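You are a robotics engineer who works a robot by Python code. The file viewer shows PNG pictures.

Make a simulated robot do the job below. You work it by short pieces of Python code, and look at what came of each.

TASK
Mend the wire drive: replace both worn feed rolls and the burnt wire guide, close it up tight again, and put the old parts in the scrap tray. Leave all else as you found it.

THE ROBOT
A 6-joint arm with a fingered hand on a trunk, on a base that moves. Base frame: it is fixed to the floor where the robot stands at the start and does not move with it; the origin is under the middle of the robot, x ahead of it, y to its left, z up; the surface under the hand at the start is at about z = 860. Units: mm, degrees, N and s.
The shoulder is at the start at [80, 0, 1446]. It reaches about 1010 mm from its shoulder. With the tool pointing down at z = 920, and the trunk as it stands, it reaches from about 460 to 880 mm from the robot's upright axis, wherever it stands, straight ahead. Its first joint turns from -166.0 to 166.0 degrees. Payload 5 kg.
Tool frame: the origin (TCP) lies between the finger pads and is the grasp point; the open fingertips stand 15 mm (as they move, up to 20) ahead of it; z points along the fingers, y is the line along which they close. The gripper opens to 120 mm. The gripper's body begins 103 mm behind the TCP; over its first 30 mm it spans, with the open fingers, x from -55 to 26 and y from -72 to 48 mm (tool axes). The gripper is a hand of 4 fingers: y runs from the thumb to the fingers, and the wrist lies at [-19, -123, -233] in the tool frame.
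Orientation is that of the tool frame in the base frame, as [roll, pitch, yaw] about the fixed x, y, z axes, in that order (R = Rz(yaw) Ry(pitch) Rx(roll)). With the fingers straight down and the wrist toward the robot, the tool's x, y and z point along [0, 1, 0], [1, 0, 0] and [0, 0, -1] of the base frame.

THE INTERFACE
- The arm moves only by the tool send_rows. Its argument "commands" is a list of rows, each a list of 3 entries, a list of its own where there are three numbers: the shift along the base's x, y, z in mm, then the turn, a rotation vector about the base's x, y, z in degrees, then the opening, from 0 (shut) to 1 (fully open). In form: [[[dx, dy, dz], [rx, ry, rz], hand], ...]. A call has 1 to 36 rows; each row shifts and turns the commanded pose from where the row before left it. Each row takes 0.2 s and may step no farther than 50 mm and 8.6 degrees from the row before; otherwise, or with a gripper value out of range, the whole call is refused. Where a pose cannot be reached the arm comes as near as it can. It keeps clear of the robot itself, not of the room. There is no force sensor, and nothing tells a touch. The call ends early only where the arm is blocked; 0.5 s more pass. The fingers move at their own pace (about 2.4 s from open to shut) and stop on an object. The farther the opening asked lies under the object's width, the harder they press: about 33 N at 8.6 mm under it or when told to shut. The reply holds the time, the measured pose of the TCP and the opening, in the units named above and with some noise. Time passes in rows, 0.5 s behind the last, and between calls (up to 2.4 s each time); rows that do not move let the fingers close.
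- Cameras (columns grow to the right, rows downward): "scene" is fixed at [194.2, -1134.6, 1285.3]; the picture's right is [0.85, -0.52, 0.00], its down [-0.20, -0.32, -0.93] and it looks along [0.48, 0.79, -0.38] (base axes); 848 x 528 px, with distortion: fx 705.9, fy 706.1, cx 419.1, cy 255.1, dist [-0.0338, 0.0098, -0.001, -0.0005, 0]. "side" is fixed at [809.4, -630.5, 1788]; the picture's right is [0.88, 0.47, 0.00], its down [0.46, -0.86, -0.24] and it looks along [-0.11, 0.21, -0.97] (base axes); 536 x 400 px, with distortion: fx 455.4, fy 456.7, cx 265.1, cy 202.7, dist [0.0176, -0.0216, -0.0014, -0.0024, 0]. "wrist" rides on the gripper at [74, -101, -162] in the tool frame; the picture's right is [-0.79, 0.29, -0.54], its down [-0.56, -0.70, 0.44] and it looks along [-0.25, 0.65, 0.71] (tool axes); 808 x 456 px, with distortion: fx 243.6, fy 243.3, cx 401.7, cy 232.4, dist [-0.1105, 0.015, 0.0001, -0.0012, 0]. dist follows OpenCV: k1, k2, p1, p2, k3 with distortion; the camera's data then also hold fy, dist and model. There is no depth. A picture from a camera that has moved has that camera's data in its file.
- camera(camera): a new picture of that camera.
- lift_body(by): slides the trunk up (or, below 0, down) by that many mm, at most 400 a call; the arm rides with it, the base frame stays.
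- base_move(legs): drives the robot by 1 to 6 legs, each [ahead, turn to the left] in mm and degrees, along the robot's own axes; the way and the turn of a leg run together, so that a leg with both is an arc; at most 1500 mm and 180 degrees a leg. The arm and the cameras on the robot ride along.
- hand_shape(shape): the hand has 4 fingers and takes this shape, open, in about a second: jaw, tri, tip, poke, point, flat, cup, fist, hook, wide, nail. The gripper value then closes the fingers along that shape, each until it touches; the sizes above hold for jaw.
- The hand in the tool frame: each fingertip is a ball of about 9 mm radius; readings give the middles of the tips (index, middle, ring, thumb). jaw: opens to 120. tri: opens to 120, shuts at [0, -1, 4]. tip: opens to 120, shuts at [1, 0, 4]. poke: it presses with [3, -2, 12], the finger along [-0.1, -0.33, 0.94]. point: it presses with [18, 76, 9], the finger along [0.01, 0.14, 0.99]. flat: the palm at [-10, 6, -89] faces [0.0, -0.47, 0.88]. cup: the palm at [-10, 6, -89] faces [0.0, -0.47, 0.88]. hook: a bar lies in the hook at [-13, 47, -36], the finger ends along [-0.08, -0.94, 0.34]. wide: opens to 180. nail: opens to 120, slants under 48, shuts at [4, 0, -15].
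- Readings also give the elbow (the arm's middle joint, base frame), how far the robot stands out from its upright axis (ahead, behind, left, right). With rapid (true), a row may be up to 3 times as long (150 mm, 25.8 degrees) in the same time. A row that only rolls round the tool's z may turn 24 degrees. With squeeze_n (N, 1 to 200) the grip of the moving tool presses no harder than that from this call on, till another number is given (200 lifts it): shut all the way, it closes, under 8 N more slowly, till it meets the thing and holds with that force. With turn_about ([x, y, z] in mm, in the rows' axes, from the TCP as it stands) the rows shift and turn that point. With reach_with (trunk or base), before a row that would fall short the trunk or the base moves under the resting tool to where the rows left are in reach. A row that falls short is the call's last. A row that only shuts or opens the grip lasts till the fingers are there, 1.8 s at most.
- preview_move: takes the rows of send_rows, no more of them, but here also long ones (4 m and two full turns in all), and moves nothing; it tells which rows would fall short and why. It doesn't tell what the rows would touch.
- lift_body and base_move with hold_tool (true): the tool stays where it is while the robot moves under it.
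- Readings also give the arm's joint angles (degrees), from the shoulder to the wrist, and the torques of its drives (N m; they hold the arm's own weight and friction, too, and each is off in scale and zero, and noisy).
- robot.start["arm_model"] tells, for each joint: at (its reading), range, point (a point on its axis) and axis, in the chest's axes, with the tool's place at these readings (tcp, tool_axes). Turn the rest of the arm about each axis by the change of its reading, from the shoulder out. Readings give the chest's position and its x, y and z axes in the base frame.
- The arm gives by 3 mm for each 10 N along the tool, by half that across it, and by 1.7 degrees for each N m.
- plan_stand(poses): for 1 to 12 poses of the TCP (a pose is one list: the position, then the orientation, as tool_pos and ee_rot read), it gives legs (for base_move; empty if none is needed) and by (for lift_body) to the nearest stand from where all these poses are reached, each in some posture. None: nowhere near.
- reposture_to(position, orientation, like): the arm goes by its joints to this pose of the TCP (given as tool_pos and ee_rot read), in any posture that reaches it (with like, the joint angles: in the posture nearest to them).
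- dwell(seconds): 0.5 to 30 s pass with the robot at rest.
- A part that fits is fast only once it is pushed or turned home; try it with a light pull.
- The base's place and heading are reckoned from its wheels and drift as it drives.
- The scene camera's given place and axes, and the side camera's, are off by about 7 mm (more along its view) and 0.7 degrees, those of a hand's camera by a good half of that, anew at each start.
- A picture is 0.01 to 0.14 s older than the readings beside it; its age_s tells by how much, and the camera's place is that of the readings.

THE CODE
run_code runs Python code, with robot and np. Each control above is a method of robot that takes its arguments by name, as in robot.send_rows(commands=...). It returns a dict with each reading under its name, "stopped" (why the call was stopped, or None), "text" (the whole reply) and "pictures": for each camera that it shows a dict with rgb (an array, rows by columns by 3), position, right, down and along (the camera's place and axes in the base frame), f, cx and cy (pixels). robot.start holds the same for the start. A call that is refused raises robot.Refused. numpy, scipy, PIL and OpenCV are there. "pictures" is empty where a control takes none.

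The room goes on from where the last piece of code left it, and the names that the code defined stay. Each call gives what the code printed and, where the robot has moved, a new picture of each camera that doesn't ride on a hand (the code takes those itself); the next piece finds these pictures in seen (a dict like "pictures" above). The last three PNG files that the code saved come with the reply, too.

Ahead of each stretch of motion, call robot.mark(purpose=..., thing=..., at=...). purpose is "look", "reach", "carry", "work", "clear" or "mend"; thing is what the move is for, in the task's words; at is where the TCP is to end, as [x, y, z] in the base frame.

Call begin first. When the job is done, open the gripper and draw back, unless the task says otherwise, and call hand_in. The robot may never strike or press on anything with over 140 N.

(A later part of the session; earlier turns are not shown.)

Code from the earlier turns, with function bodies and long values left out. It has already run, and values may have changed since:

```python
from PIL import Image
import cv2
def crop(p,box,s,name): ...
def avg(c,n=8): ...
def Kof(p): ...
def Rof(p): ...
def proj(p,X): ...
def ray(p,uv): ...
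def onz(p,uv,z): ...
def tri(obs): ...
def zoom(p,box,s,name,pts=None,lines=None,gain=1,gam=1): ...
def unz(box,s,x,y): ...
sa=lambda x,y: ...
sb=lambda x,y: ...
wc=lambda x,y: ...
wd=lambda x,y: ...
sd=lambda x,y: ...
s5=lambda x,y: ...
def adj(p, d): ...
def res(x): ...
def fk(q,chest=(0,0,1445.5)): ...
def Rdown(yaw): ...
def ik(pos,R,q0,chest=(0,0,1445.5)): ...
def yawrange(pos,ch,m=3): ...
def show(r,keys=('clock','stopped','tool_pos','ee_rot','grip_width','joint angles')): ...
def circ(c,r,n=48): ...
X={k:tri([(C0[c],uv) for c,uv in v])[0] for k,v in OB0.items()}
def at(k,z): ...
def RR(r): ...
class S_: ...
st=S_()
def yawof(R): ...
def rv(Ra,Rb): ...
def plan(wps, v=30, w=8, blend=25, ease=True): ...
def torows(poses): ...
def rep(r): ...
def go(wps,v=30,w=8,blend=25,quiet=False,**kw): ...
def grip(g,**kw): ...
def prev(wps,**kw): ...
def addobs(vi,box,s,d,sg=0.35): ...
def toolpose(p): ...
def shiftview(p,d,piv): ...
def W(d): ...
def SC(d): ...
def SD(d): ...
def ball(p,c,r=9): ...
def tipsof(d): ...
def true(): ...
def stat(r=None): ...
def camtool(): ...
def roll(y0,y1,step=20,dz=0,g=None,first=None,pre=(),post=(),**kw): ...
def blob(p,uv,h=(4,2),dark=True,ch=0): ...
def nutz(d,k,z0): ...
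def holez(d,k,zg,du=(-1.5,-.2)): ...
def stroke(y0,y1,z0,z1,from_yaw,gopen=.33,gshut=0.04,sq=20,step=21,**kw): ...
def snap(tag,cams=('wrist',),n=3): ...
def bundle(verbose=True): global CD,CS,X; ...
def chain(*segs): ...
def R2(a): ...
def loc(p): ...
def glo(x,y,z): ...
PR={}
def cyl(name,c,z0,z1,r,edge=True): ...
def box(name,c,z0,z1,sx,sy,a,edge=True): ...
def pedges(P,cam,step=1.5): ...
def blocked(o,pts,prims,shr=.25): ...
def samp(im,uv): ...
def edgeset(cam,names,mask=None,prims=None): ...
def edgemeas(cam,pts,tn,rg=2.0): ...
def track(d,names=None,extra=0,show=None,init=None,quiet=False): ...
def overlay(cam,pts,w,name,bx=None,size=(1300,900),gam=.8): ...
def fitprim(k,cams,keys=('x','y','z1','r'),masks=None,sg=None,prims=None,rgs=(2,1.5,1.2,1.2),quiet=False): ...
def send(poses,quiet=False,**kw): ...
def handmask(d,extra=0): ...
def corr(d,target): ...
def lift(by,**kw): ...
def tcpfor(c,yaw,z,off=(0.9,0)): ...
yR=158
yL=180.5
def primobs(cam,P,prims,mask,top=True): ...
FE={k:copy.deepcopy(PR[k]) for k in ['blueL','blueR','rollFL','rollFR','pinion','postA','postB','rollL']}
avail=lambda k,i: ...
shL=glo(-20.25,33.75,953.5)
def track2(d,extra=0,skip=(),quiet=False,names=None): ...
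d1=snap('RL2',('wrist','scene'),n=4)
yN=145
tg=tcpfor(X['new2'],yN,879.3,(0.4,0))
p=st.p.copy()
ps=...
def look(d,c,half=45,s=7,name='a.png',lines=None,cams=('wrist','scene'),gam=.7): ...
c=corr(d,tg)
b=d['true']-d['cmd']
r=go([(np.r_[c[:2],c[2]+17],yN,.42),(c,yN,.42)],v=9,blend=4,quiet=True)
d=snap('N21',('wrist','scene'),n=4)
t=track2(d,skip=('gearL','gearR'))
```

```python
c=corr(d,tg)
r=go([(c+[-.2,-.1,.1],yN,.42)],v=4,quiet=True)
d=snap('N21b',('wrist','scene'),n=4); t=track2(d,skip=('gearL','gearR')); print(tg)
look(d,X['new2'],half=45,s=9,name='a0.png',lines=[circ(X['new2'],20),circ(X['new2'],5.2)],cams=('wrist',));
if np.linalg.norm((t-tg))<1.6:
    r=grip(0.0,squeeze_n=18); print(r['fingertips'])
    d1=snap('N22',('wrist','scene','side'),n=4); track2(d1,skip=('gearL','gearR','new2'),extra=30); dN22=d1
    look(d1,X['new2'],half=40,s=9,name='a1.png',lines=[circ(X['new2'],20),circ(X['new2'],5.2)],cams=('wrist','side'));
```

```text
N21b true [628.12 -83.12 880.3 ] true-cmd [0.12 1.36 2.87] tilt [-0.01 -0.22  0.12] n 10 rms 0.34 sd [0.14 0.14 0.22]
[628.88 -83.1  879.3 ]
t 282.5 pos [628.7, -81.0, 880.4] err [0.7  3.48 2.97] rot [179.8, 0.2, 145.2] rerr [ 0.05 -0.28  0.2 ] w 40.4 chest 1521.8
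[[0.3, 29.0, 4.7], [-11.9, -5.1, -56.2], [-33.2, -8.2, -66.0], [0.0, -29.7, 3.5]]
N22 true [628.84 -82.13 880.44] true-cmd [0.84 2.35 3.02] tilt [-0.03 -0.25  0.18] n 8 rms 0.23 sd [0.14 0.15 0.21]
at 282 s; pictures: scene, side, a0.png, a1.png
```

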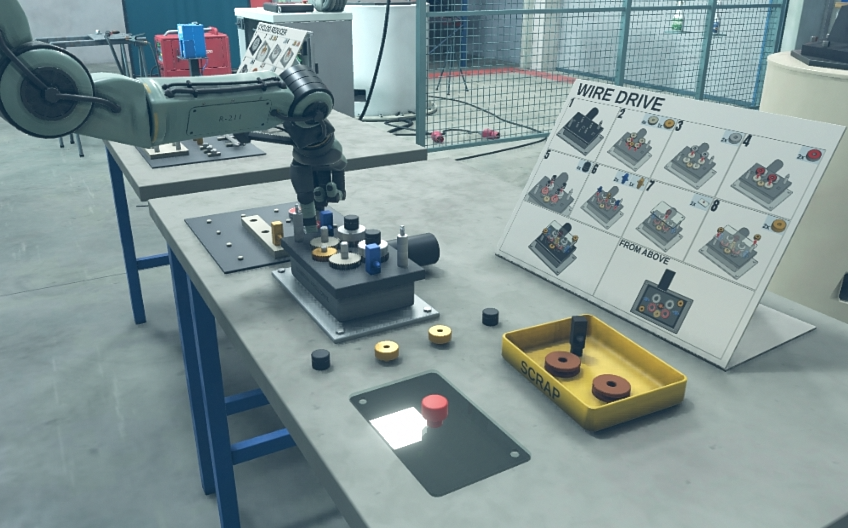

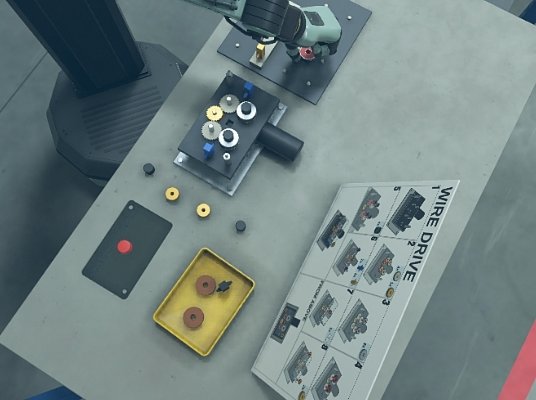

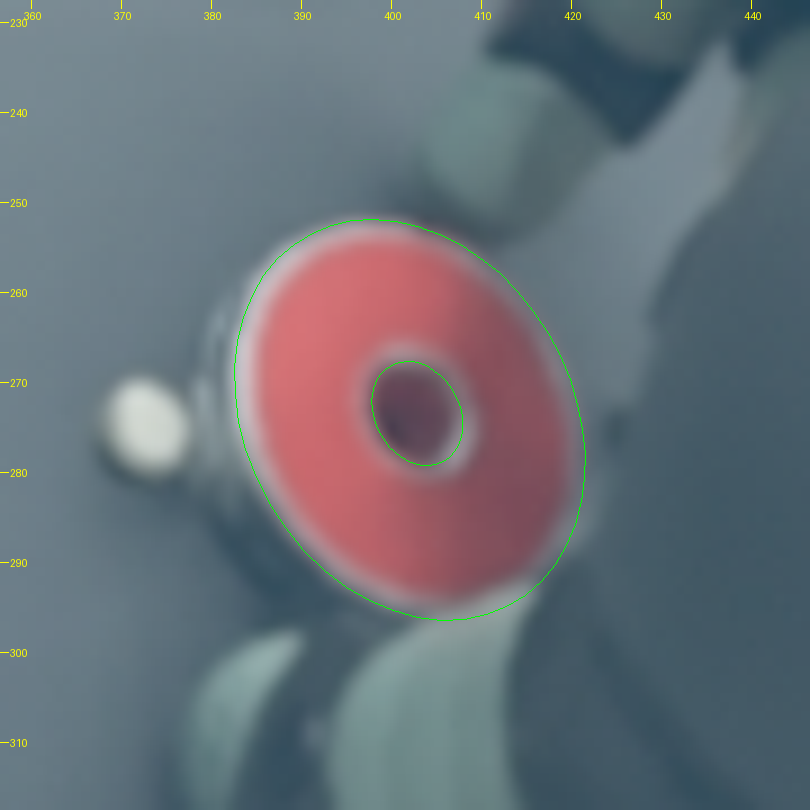

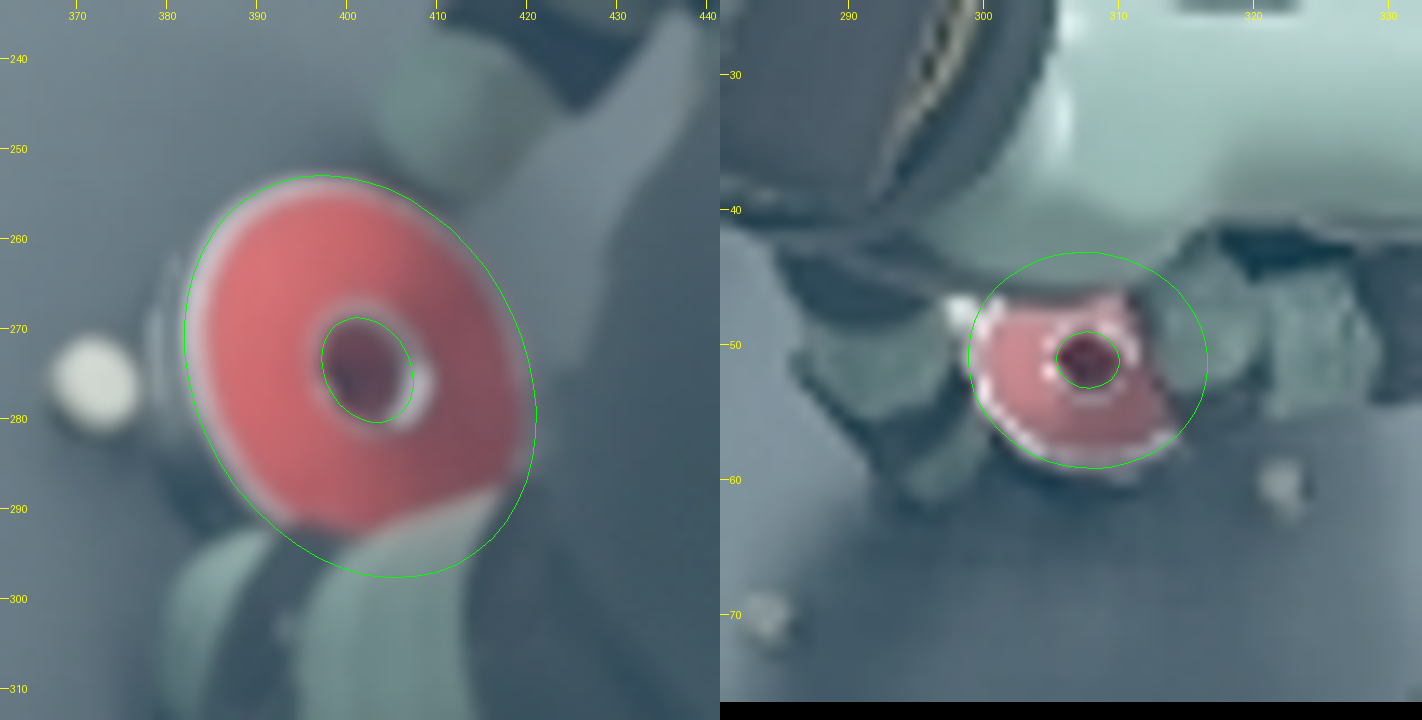

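```python
r=send([(st.p+[0,0,1.5],st.R,0.0)]+[(st.p+[0,0,1.5],st.R,0.0)]*3,squeeze_n=18); print(r['fingertips'])
d1=snap('N23',('wrist','scene','side'),n=4); track2(d1,skip=('gearL','gearR','new2'),extra=30); dN22=d1
look(d1,X['new2'],half=40,s=9,name='a1.png',lines=[circ(X['new2'],20),circ(X['new2'],5.2)],cams=('wrist','side'));
```

```text
t 283.8 pos [630.0, -81.4, 880.4] err [2.   3.08 1.47] rot [179.9, 0.2, 144.9] rerr [-0.03 -0.22 -0.1 ] w 33.0 chest 1521.7
[[0.8, 26.3, 5.1], [-11.0, -4.1, -64.7], [-33.7, -6.7, -74.3], [0.2, -25.7, 2.8]]
N23 true [629.32 -82.32 880.57] true-cmd [1.32 2.16 1.64] tilt [-0.07 -0.25  0.01] n 7 rms 0.15 sd [0.16 0.15 0.22]
at 284 s; pictures: scene, side, a1.png
```

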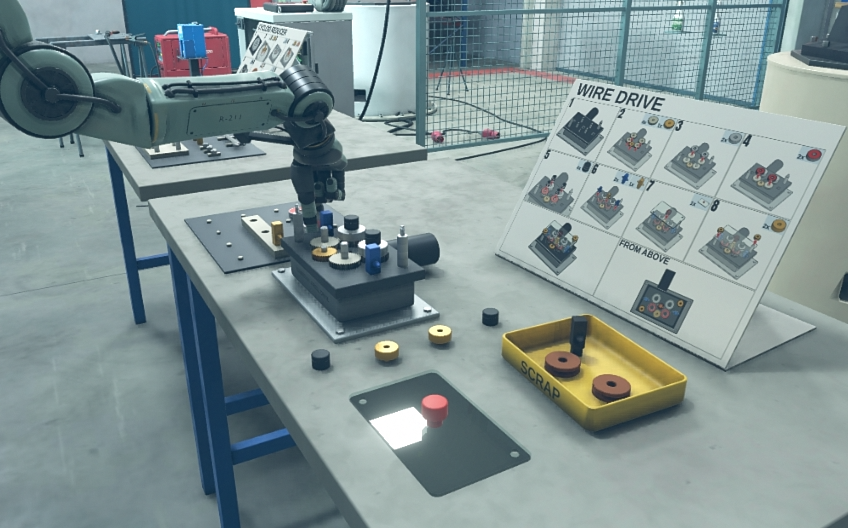

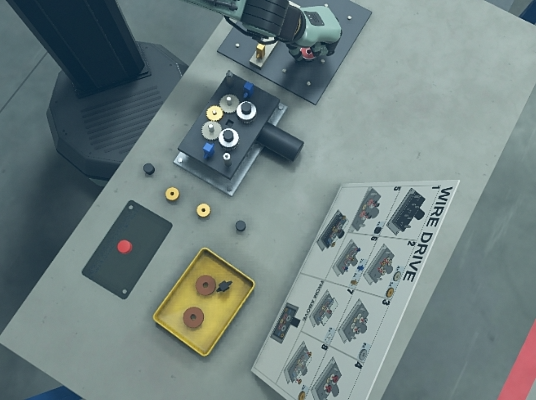

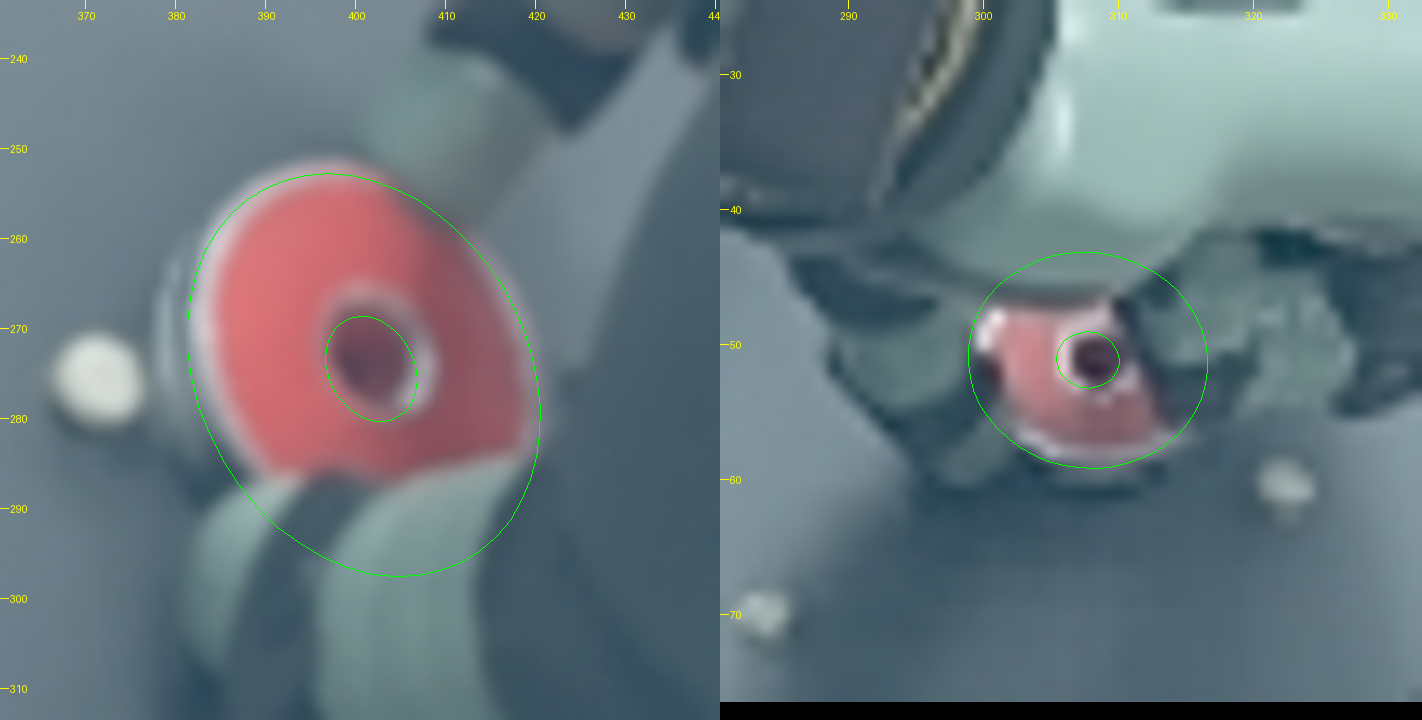

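```python
FE.pop('new2')
robot.mark(purpose='carry',thing='new feed roll (left shaft)',at=[549.8,-298.8,947])
b=np.array([.3,2.3,.7])
p=st.p.copy(); tg=tcpfor(shL,yL,977,(0.5,.3))
ps=chain(([(p+[0,0,14],None,None)],dict(v=6,ease=False)),([(p+[0,0,50],yN,None),([610,-140,1010],152,None),(np.r_[tg[:2],1012]-b,170,None),(np.r_[tg[:2],990]-b,178,None)],dict(v=30,w=8,blend=16)),([(tg-b,yL,None)],dict(v=6)),('wait',1))
r=send(ps); print(r['fingertips'],r['joint angles'])
d=snap('NL0',('wrist','scene','side'),n=8); track2(d,extra=32,skip=('gearL','gearR'))
def inhand(d,r_,z,cam_scene=True,h=12,guess=(0.5,0.3),rin=None):
    # centre of a held round part's top face, from the hand camera, for a given depth z under the TCP
    t,R=d['true'],d['trueR']; c=t+R@np.array([guess[0],guess[1],z])
    P=dict(t='c',c=c[:2].copy(),z0=c[2]-h,z1=c[2],r=r_)
    m=np.zeros((456,808),np.uint8); ct=camtool(); f=np.array(d['r']['fingertips'],float); uv=proj(ct,f)
    cv2.circle(m,tuple(int(x) for x in uv[0]),11,1,-1)
    cv2.fillPoly(m,[np.array([uv[3]+[-10,-14],uv[3]+[10,-16],uv[3]+[34,-18],(430,240),(470,240),(470,340),uv[3]+[-10,20]],np.int32)],1)
    for it in range(2):
        o=primobs(d['cam'],P,{},m)
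        if o is None: print('no fit'); return None
        c=onz(d['cam'],o[0],c[2]); P['c']=c[:2].copy()
    return c,R.T@(c-t),o
for r_ in (19.8,18.0,5.3): print(r_,inhand(d,r_,2.7))
print('N23',inhand(dN22,19.8,2.7))
c=inhand(d,19.8,2.7)[0]
look(d,shL+[0,0,10],half=40,s=10,name='a1.png',lines=[circ(c,20),circ(c-[0,0,11.7],20),circ(shL,4.2)]);
```

```text
t 288.1 pos [551.7, -299.0, 976.8] err [1.71 2.38 0.5 ] rot [-179.8, 0.0, -179.3] rerr [-0.2 -0.   0.2] w 33.2 chest 1521.7
[[1.1, 25.3, 5.3], [-11.2, -2.0, -69.7], [-32.9, -5.0, -77.3], [0.0, -26.3, 3.7]] [-24.4, 25.0, 0.0, 78.6, 37.8, -111.4, -96.0]
NL0 true [ 551.41 -298.88  976.54] true-cmd [1.42 2.5  0.24] tilt [-0.23  0.04  0.26] n 12 rms 0.28 sd [0.12 0.09 0.23]
19.8 (array([ 551.03, -298.67,  973.84]), array([0.38, 0.23, 2.7 ]), (array([402.2 , 273.33]), np.float64(0.2858538924061206)))
18.0 (array([ 550.81, -298.73,  973.84]), array([0.6 , 0.17, 2.7 ]), (array([401.97, 273.26]), np.float64(0.2653288323227881)))
5.3 (array([ 551.05, -298.95,  973.84]), array([ 0.36, -0.05,  2.7 ]), (array([402.12, 273.61]), np.float64(0.23934192010043387)))
N23 (array([629.37, -81.41, 877.86]), array([0.5 , 0.77, 2.7 ]), (array([402.26, 272.75]), np.float64(0.2737125513164851)))
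at 288 s; pictures: scene, side, a1.png
```

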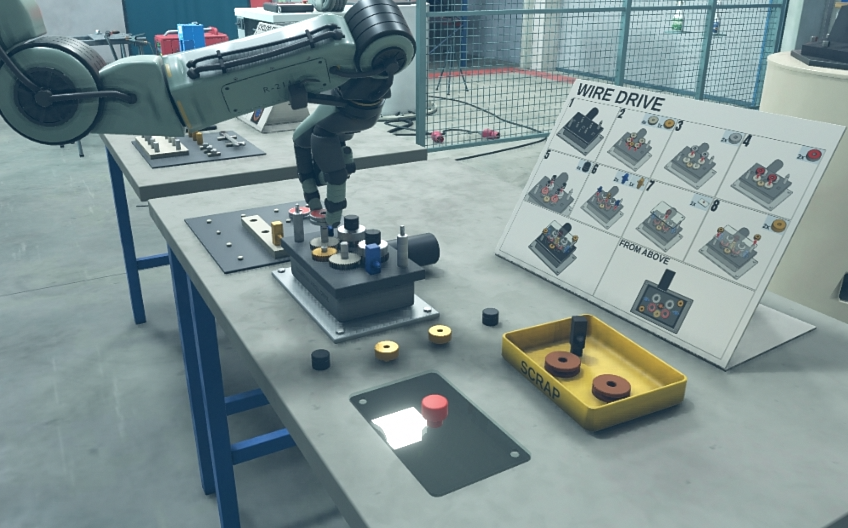

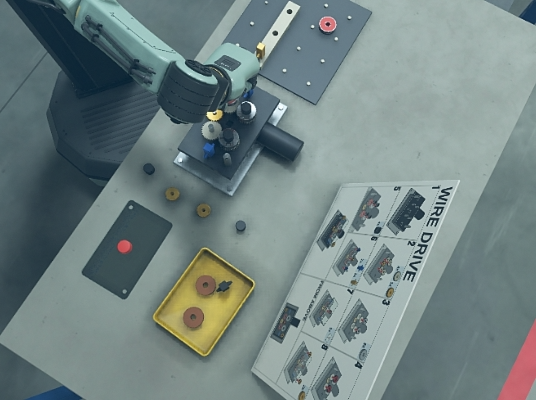

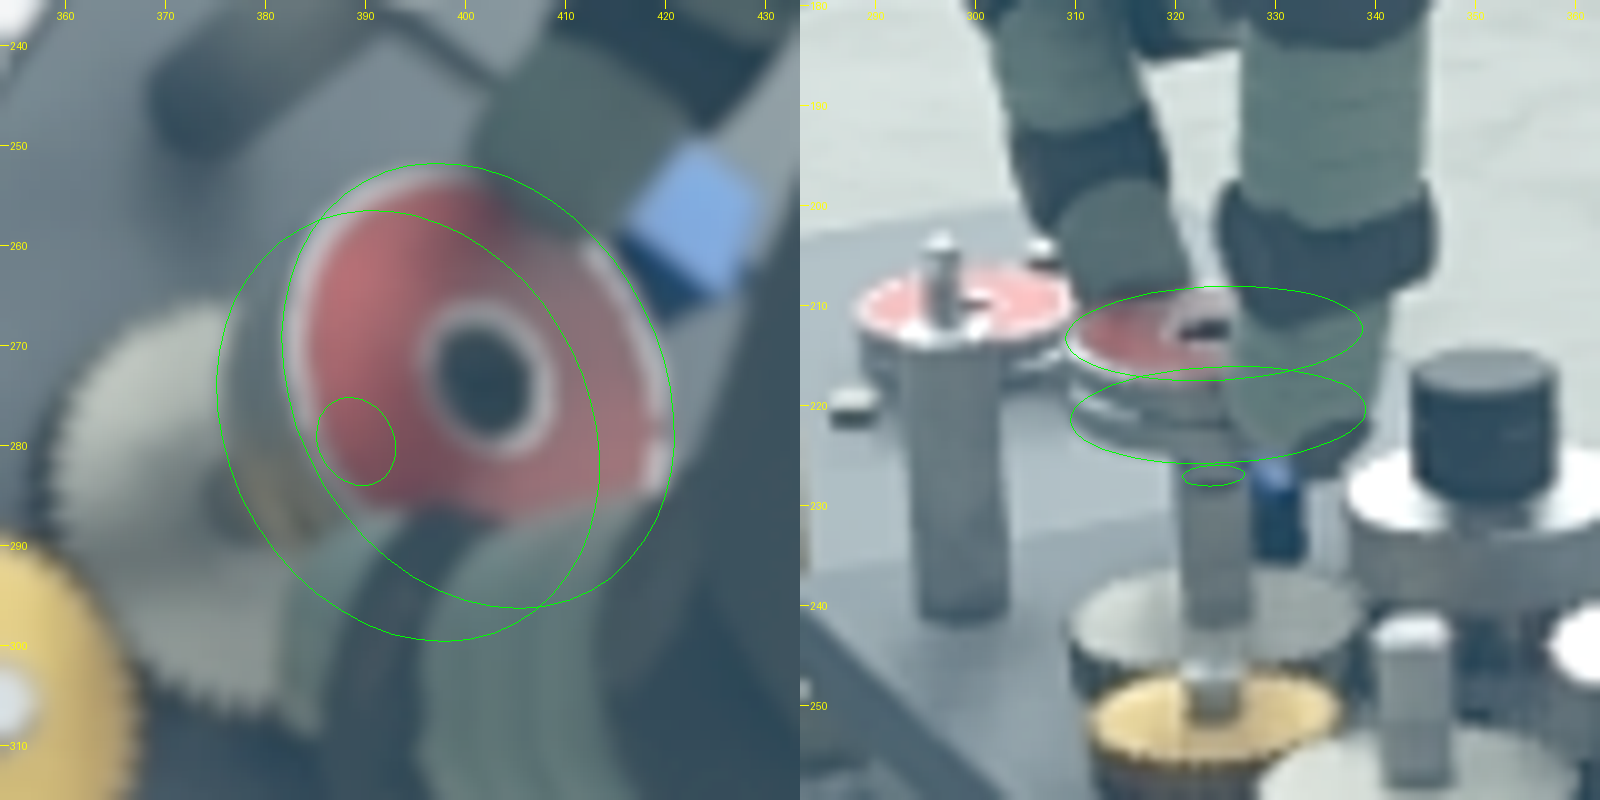

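```python
shL=np.array([549.75,-298.6,953.4]); b=d['true']-d['cmd']
r=go([(st.p+[-1.2,0.15,-7.0],None,None)],v=4,quiet=True)
d=snap('NL1',('wrist','scene'),n=8); track2(d,extra=32,skip=('gearL','gearR','shL'))
cs=[inhand(d,r_,2.5) for r_ in (19.8,5.3)]; c=np.mean([x[0] for x in cs],0); print(c,c-shL,[x[1] for x in cs])
look(d,shL+[0,0,10],half=30,s=12,name='a1.png',lines=[circ(c,20),circ(c-[0,0,11.7],20),circ(shL,4.2),circ(c,5.3)]);
```

```text
NL1 true [ 549.67 -298.37  969.73] true-cmd [0.88 2.86 0.43] tilt [-0.19  0.1   0.19] n 10 rms 0.17 sd [0.15 0.09 0.28]
[ 549.14 -298.44  967.23] [-0.61  0.16 13.83] [array([0.49, 0.12, 2.5 ]), array([ 0.58, -0.23,  2.5 ])]
at 289 s; pictures: scene, side, a1.png
```

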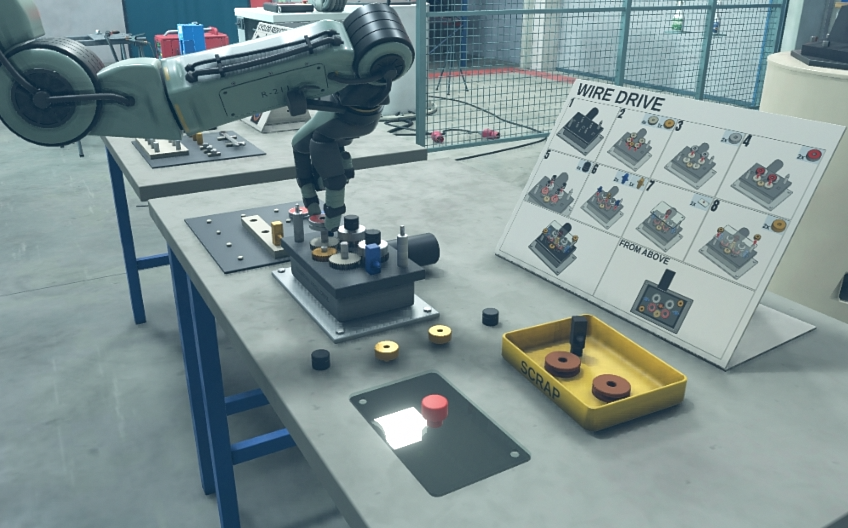

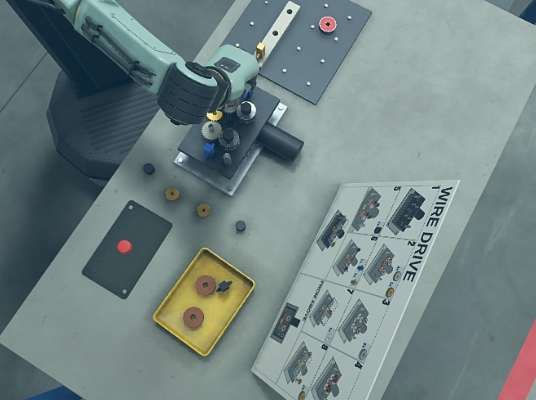

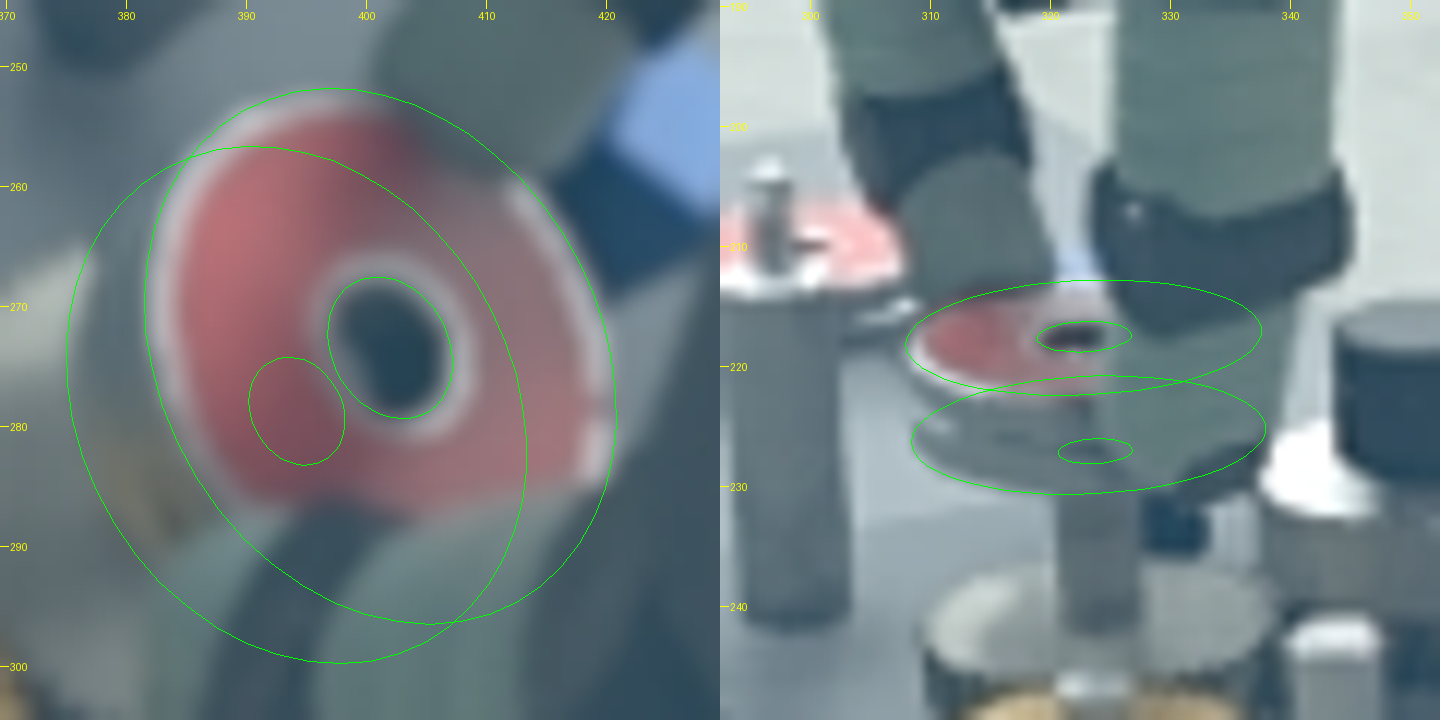

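```python
robot.mark(purpose='work',thing='new feed roll (left shaft)',at=[550,-298.6,947])
p=st.p.copy()
r=send([(p+[.5,-.1,-1],st.R,0),(p+[.5,-.1,-2.5],st.R,0),(p+[.5,-.1,-4],st.R,0),(p+[.5,-.1,-5.5],st.R,0),(p+[.5,-.1,-7],st.R,0)]); print(r['fingertips'])
d=snap('NL2',('wrist','scene'),n=6); track2(d,extra=32,skip=('gearL','gearR','shL'))
cs=[inhand(d,r_,2.5) for r_ in (19.8,5.3)]; c=np.mean([x[0] for x in cs],0); print(c,c-shL,[x[1] for x in cs])
look(d,shL+[0,0,5],half=30,s=12,name='a1.png',lines=[circ(c,20),circ(c-[0,0,11.7],20),circ(shL,4.2)]);
```

```text
t 290.5 pos [549.5, -298.8, 963.4] err [0.21 2.53 1.1 ] rot [-179.8, 0.0, -179.3] rerr [-0.2 -0.   0.2] w 33.3 chest 1521.7
[[1.1, 25.3, 5.3], [-11.2, -2.0, -69.7], [-32.9, -5.0, -77.3], [0.0, -26.3, 3.7]]
NL2 true [ 550.   -298.75  962.42] true-cmd [0.71 2.57 0.12] tilt [-0.2   0.06  0.22] n 9 rms 0.15 sd [0.16 0.09 0.29]
[ 549.31 -299.21  959.92] [-0.44 -0.61  6.52] [array([ 0.62, -0.14,  2.5 ]), array([ 0.78, -0.74,  2.5 ])]
at 290 s; pictures: scene, side, a1.png
```

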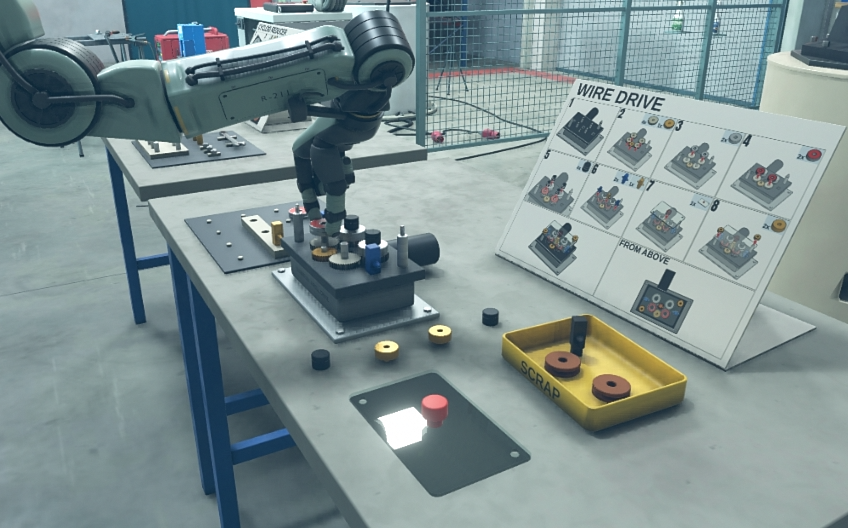

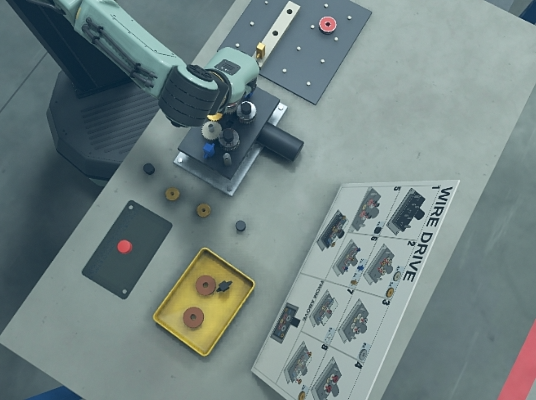

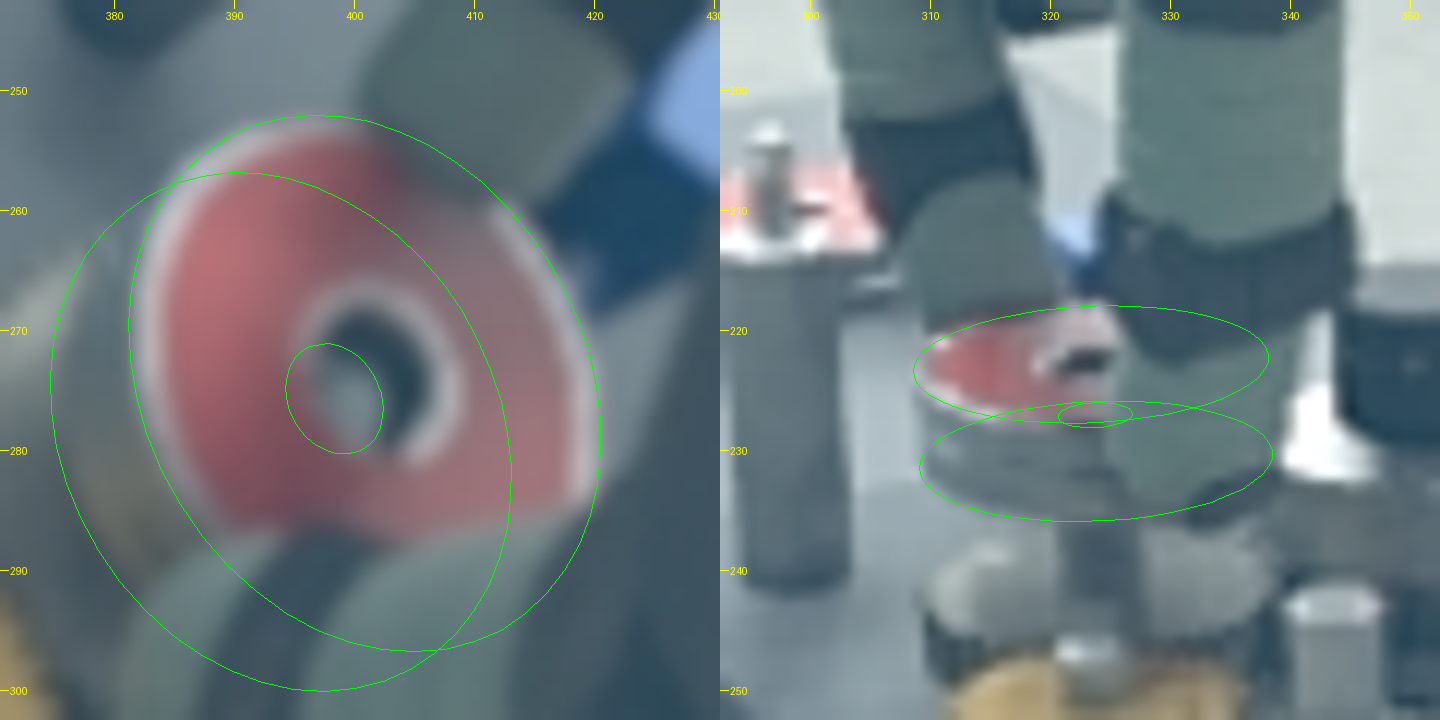

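```python
r=go([(st.p+[0.1,0.1,-16.8],None,None)],v=3.5); print(r['fingertips'])
d=snap('NL3',('wrist','scene'),n=6); track2(d,extra=32,skip=('gearL','gearR','shL'))
top=np.r_[shL[:2],944.3]
look(d,top,half=30,s=12,name='a1.png',lines=[circ(top,20),circ(shL,4.2)]);
```

```text
t 291.9 pos [549.2, -299.0, 948.1] err [-0.19  2.23  2.6 ] rot [-179.7, 0.1, -179.3] rerr [-0.3 -0.1  0.2] w 32.7 chest 1521.8
[[1.1, 25.3, 5.3], [-11.2, -2.0, -69.7], [-32.9, -5.0, -77.3], [0.9, -26.3, 3.0]]
NL3 true [ 549.88 -298.62  947.72] true-cmd [0.49 2.61 2.22] tilt [-0.29 -0.15  0.21] n 9 rms 0.17 sd [0.16 0.09 0.27]
at 292 s; pictures: scene, side, a1.png
```

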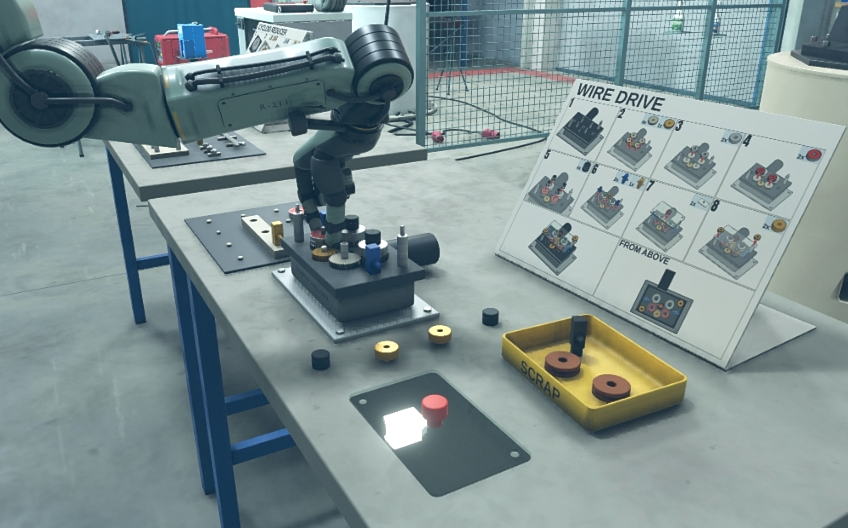

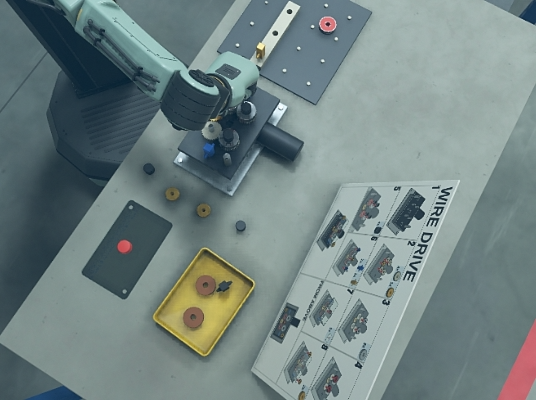

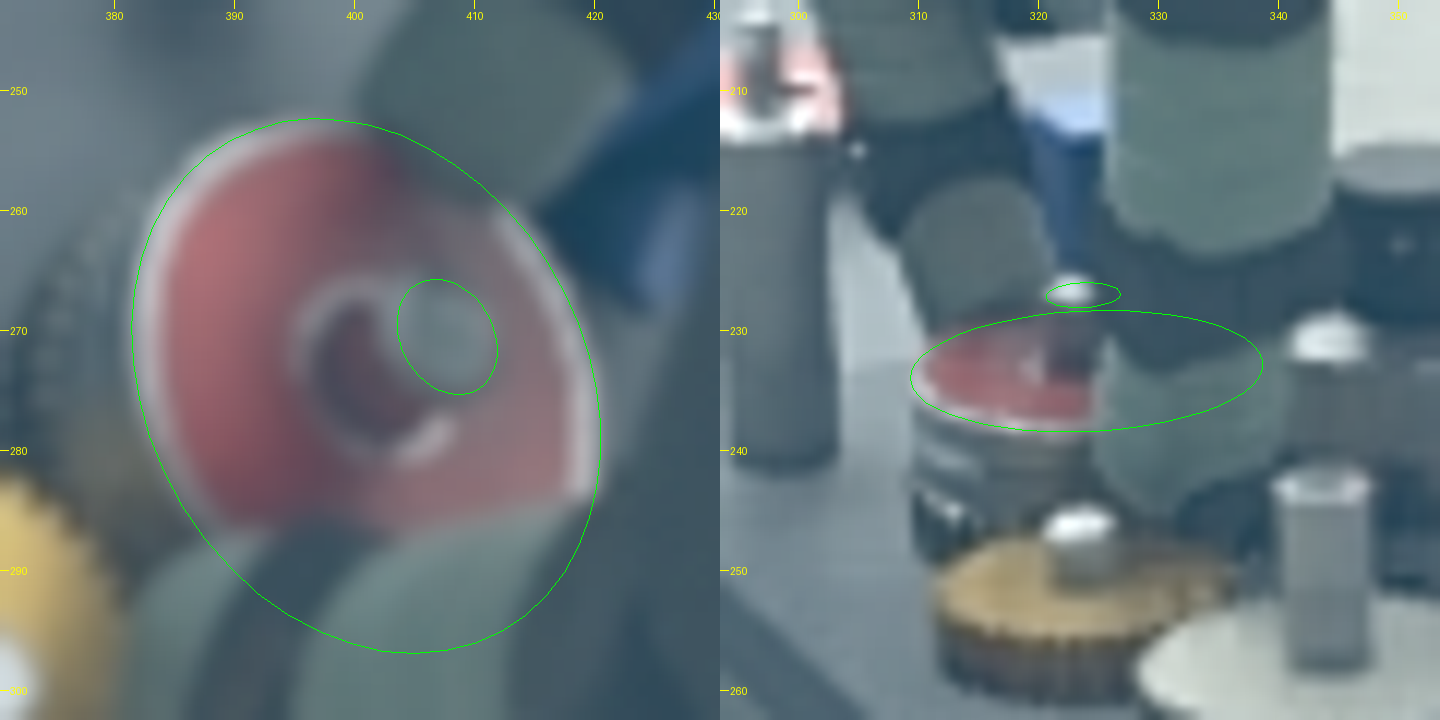

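```python
robot.mark(purpose='clear',thing='new feed roll (left shaft)',at=[550,-298.6,985])
p=st.p.copy()
r=send([(p+[0,0,1.4],st.R,0.0),(p+[0,0,1.4],st.R,.40)],quiet=True)
PR['rollL']=dict(t='c',c=shL[:2].copy(),z0=932.8,z1=944.5,r=19.8,edge=True); FE['rollL']=PR['rollL']; FE.pop('gearL'); FE.pop('gearR')
robot.mark(purpose='reach',thing='new feed roll (far one)',at=[636.6,1.1,880.5])
b=np.array([1.2,2.3,.9]); yN=148
tg=tcpfor(X['new1'],yN,880.3,(0.4,0))
ps=chain(([(p+[0,0,32],None,None)],dict(v=10,ease=False)),([(p+[0,0,44],178,None),(p+[8,15,68],168,.42),([610,-130,1005],152,.42),(np.r_[tg[:2],960]-b,yN,.42),(np.r_[tg[:2],903]-b,yN,.42)],dict(v=32,w=8,blend=16)))
r=send(ps); print(r['fingertips'],r['joint angles'])
d=snap('N10',('wrist','scene','side'),n=5); track2(d)
look(d,np.r_[shL[:2],944.5],half=30,s=12,name='a1.png',lines=[circ(np.r_[shL[:2],944.3],20)],cams=('scene','side'));
```

```text
t 297.6 pos [635.0, 0.7, 902.8] err [-0.7   2.08  0.7 ] rot [-179.7, -0.1, 148.2] rerr [-0.2   0.24  0.2 ] w 50.2 chest 1521.7
[[-0.5, 33.8, 4.9], [-10.5, -4.3, -56.0], [-32.6, -8.0, -66.5], [0.7, -35.2, 4.0]] [-56.8, 26.8, 0.0, 63.2, 27.0, -64.0, -49.3]
N10 true [635.83  -0.17 903.  ] true-cmd [0.13 1.21 0.9 ] tilt [-0.2   0.19  0.28] n 6 rms 0.14 sd [0.16 0.12 0.29]
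at 298 s; pictures: scene, side, a1.png
```

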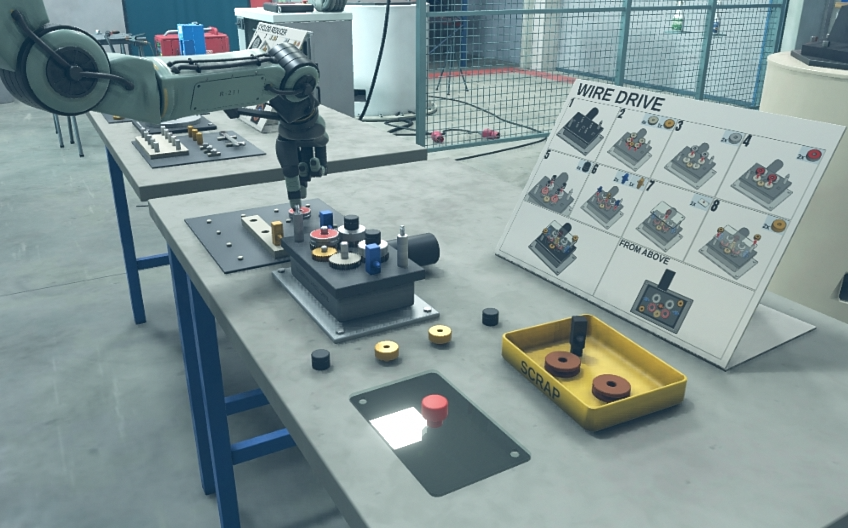

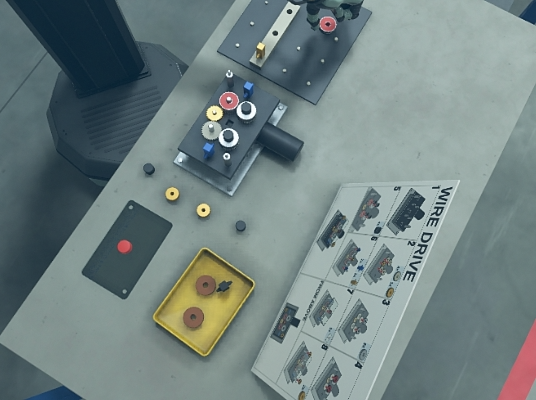

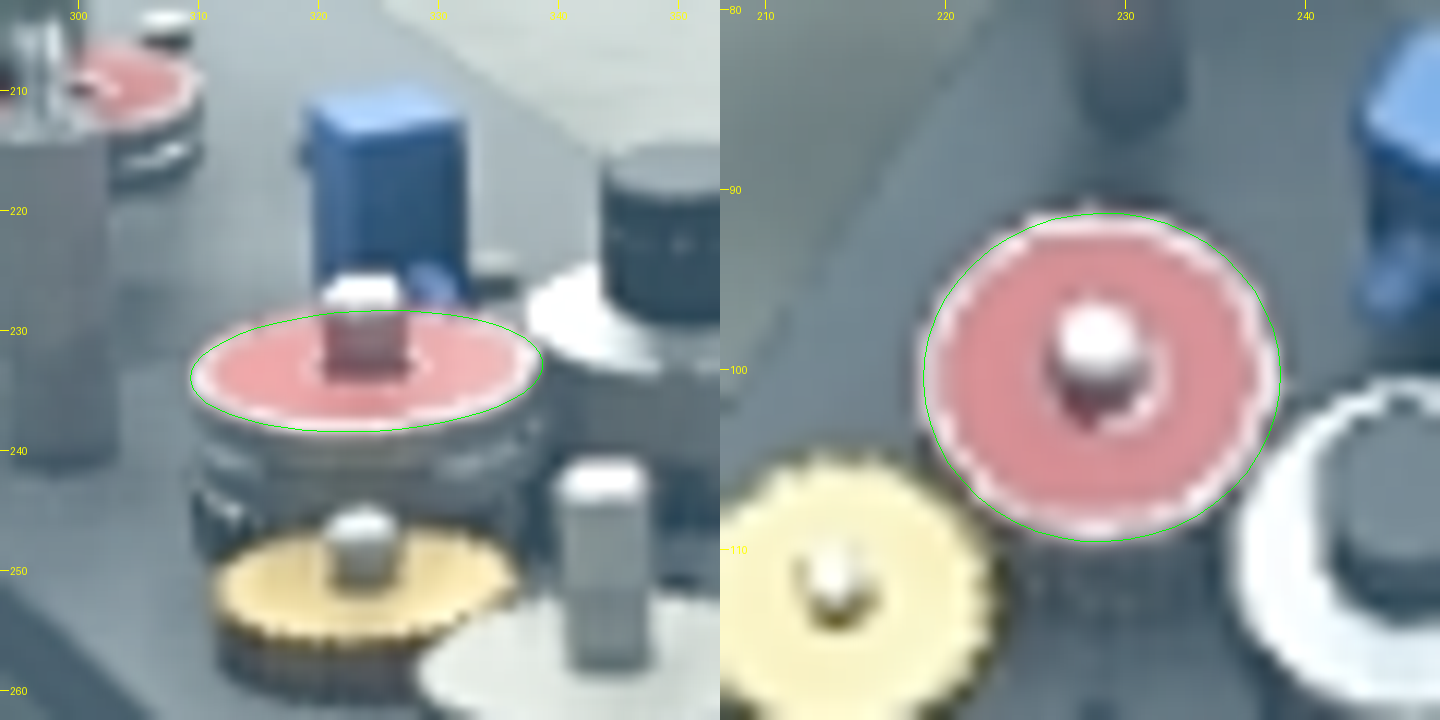

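```python
tg=tcpfor(X['new1'],yN,880.4,(0.4,0)); c=corr(d,tg); b=d['true']-d['cmd']
r=go([(np.r_[c[:2],c[2]+13],yN,.41),(c,yN,.41)],v=8,blend=3,quiet=True)
d=snap('N11',('wrist','scene'),n=4); t=track2(d); print(tg, Rdown(yN).T@(t-tg))
look(d,X['new1'],half=45,s=8,name='a0.png',lines=[circ(X['new1'],20),circ(X['new1'],5.2)],cams=('wrist',));
e=Rdown(yN).T@(t-tg)
if abs(e[0])<1.3 and abs(e[1])<2.2 and abs(e[2])<1.0:
    r=send(chain(('g',0.0),('wait',1)),squeeze_n=18); print(r['fingertips'])
    d1=snap('N12',('wrist','scene'),n=4); track2(d1,skip=('new1',),extra=30); dN12=d1
    print(inhand(d1,19.8,d1['true'][2]-877.7))
    look(d1,X['new1'],half=45,s=8,name='a1.png',lines=[circ(X['new1'],20),circ(X['new1'],5.2)],cams=('wrist',));
```

```text
N11 true [637.25   0.59 880.38] true-cmd [0.47 0.89 0.88] tilt [-0.14  0.13  0.26] n 5 rms 0.2 sd [0.25 0.14 0.36]
[636.9    0.92 880.4 ] [-0.47 -0.09  0.02]
t 300.4 pos [637.9, 1.7, 879.9] err [1.12 2.   0.4 ] rot [-179.8, -0.1, 148.2] rerr [-0.12  0.19  0.2 ] w 33.8 chest 1521.7
[[2.1, 24.9, 5.5], [-11.2, -5.0, -65.5], [-33.2, -6.9, -74.8], [0.0, -26.3, 3.4]]
N12 true [637.64   0.49 880.24] true-cmd [0.86 0.79 0.74] tilt [-0.1   0.08  0.25] n 4 rms 0.12 sd [0.24 0.14 0.37]
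(array([635.68,   1.05, 877.7 ]), array([ 1.96, -0.55,  2.54]), (array([400.57, 273.07]), np.float64(0.268423341538151)))
at 300 s; pictures: scene, side, a0.png, a1.png
```

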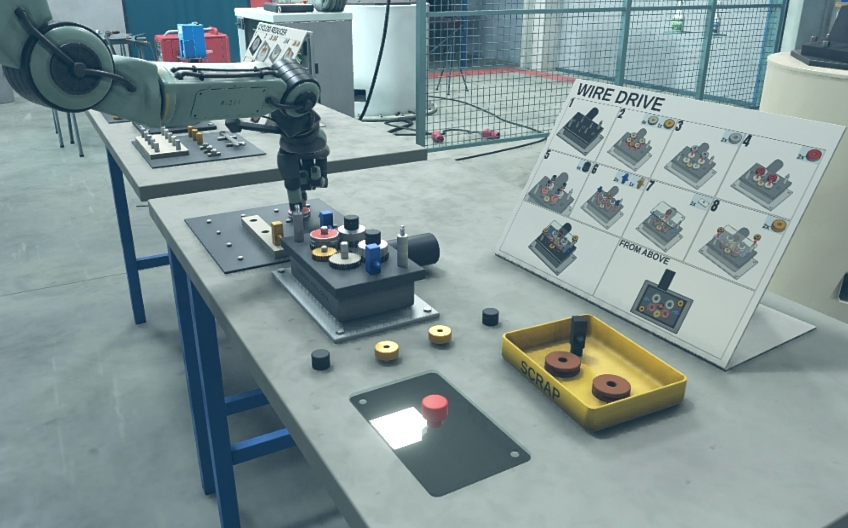

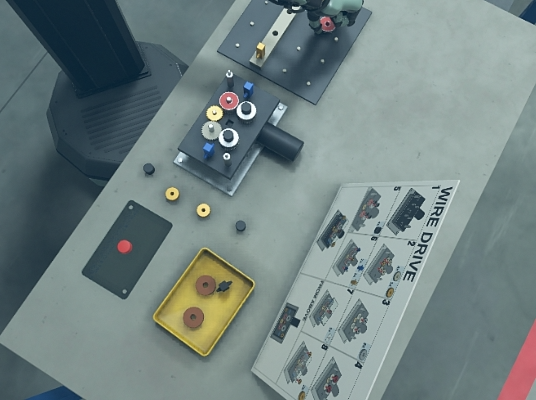

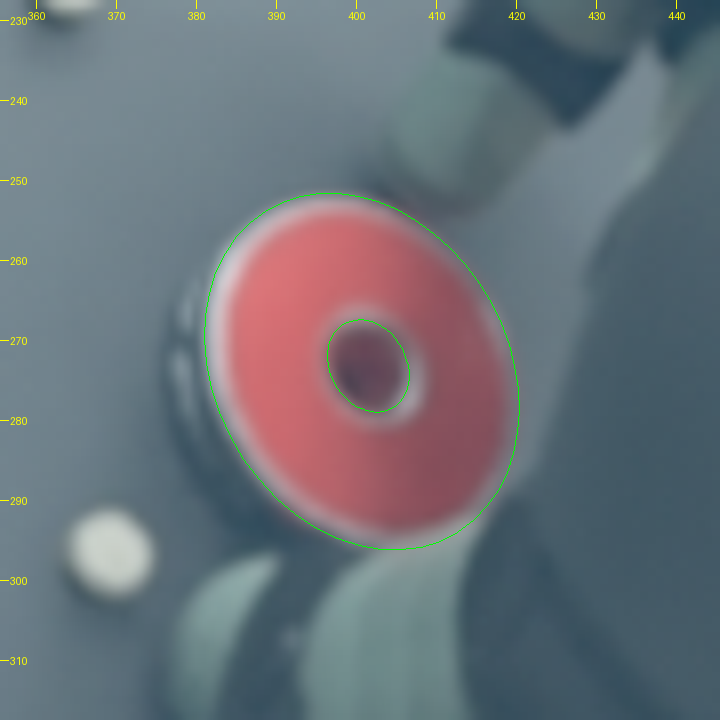

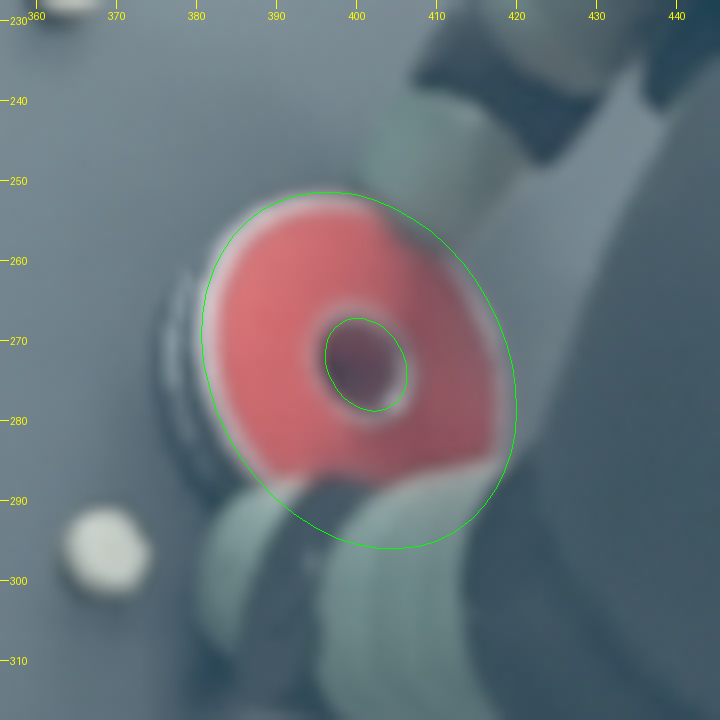

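```python
FE.pop('new1')
shR=np.array([546.62,-366.27,953.6])
robot.mark(purpose='carry',thing='new feed roll (right shaft)',at=[547,-366.3,947])
b=np.array([.5,2.0,.6])
p=st.p.copy(); tg=tcpfor(shR,yR,974,(1.8,-.5))
ps=chain(([(p+[0,0,14],None,None)],dict(v=6,ease=False)),([(p+[0,0,50],yN,None),([605,-130,1012],152,None),(np.r_[tg[:2],1014]-b,yR,None),(np.r_[tg[:2],988]-b,yR,None)],dict(v=30,w=8,blend=16)),([(tg-b,yR,None)],dict(v=6)),('wait',1))
r=send(ps); print(r['fingertips'],r['joint angles'])
d=snap('NR0',('wrist','scene','side'),n=8); track2(d,extra=32,skip=('shR',))
cs=[inhand(d,r_,2.5,guess=(1.8,-.5)) for r_ in (19.8,5.3)]; c=np.mean([x[0] for x in cs],0); print(c,c-shR,[x[1] for x in cs])
look(d,shR+[0,0,10],half=35,s=10,name='a1.png',lines=[circ(c,20),circ(c-[0,0,11.7],20),circ(shR,4.2)]);
```

```text
t 305.9 pos [548.0, -364.6, 974.6] err [0.02 3.88 1.2 ] rot [-179.6, 0.0, 158.0] rerr [-0.37  0.15  0.  ] w 0.0 chest 1521.7
[[3.0, 5.4, 5.0], [-10.6, -2.6, -69.4], [-32.3, -5.9, -77.3], [-0.6, -7.7, 2.7]] [-15.9, 21.3, 0.0, 83.9, 37.9, -104.2, -83.6]
NR0 true [ 548.54 -366.32  974.43] true-cmd [0.56 2.16 1.03] tilt [-0.34  0.12 -0.03] n 15 rms 0.11 sd [0.21 0.24 0.32]
no fit
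no fit
Traceback (most recent call last):
  File "code74", line 10, in <module>
    cs=[inhand(d,r_,2.5,guess=(1.8,-.5)) for r_ in (19.8,5.3)]; c=np.mean([x[0] for x in cs],0); print(c,c-shR,[x[1] for x in cs])
                                                                           ~^^^
TypeError: 'NoneType' object is not subscriptable
at 307 s; pictures: scene, side
```

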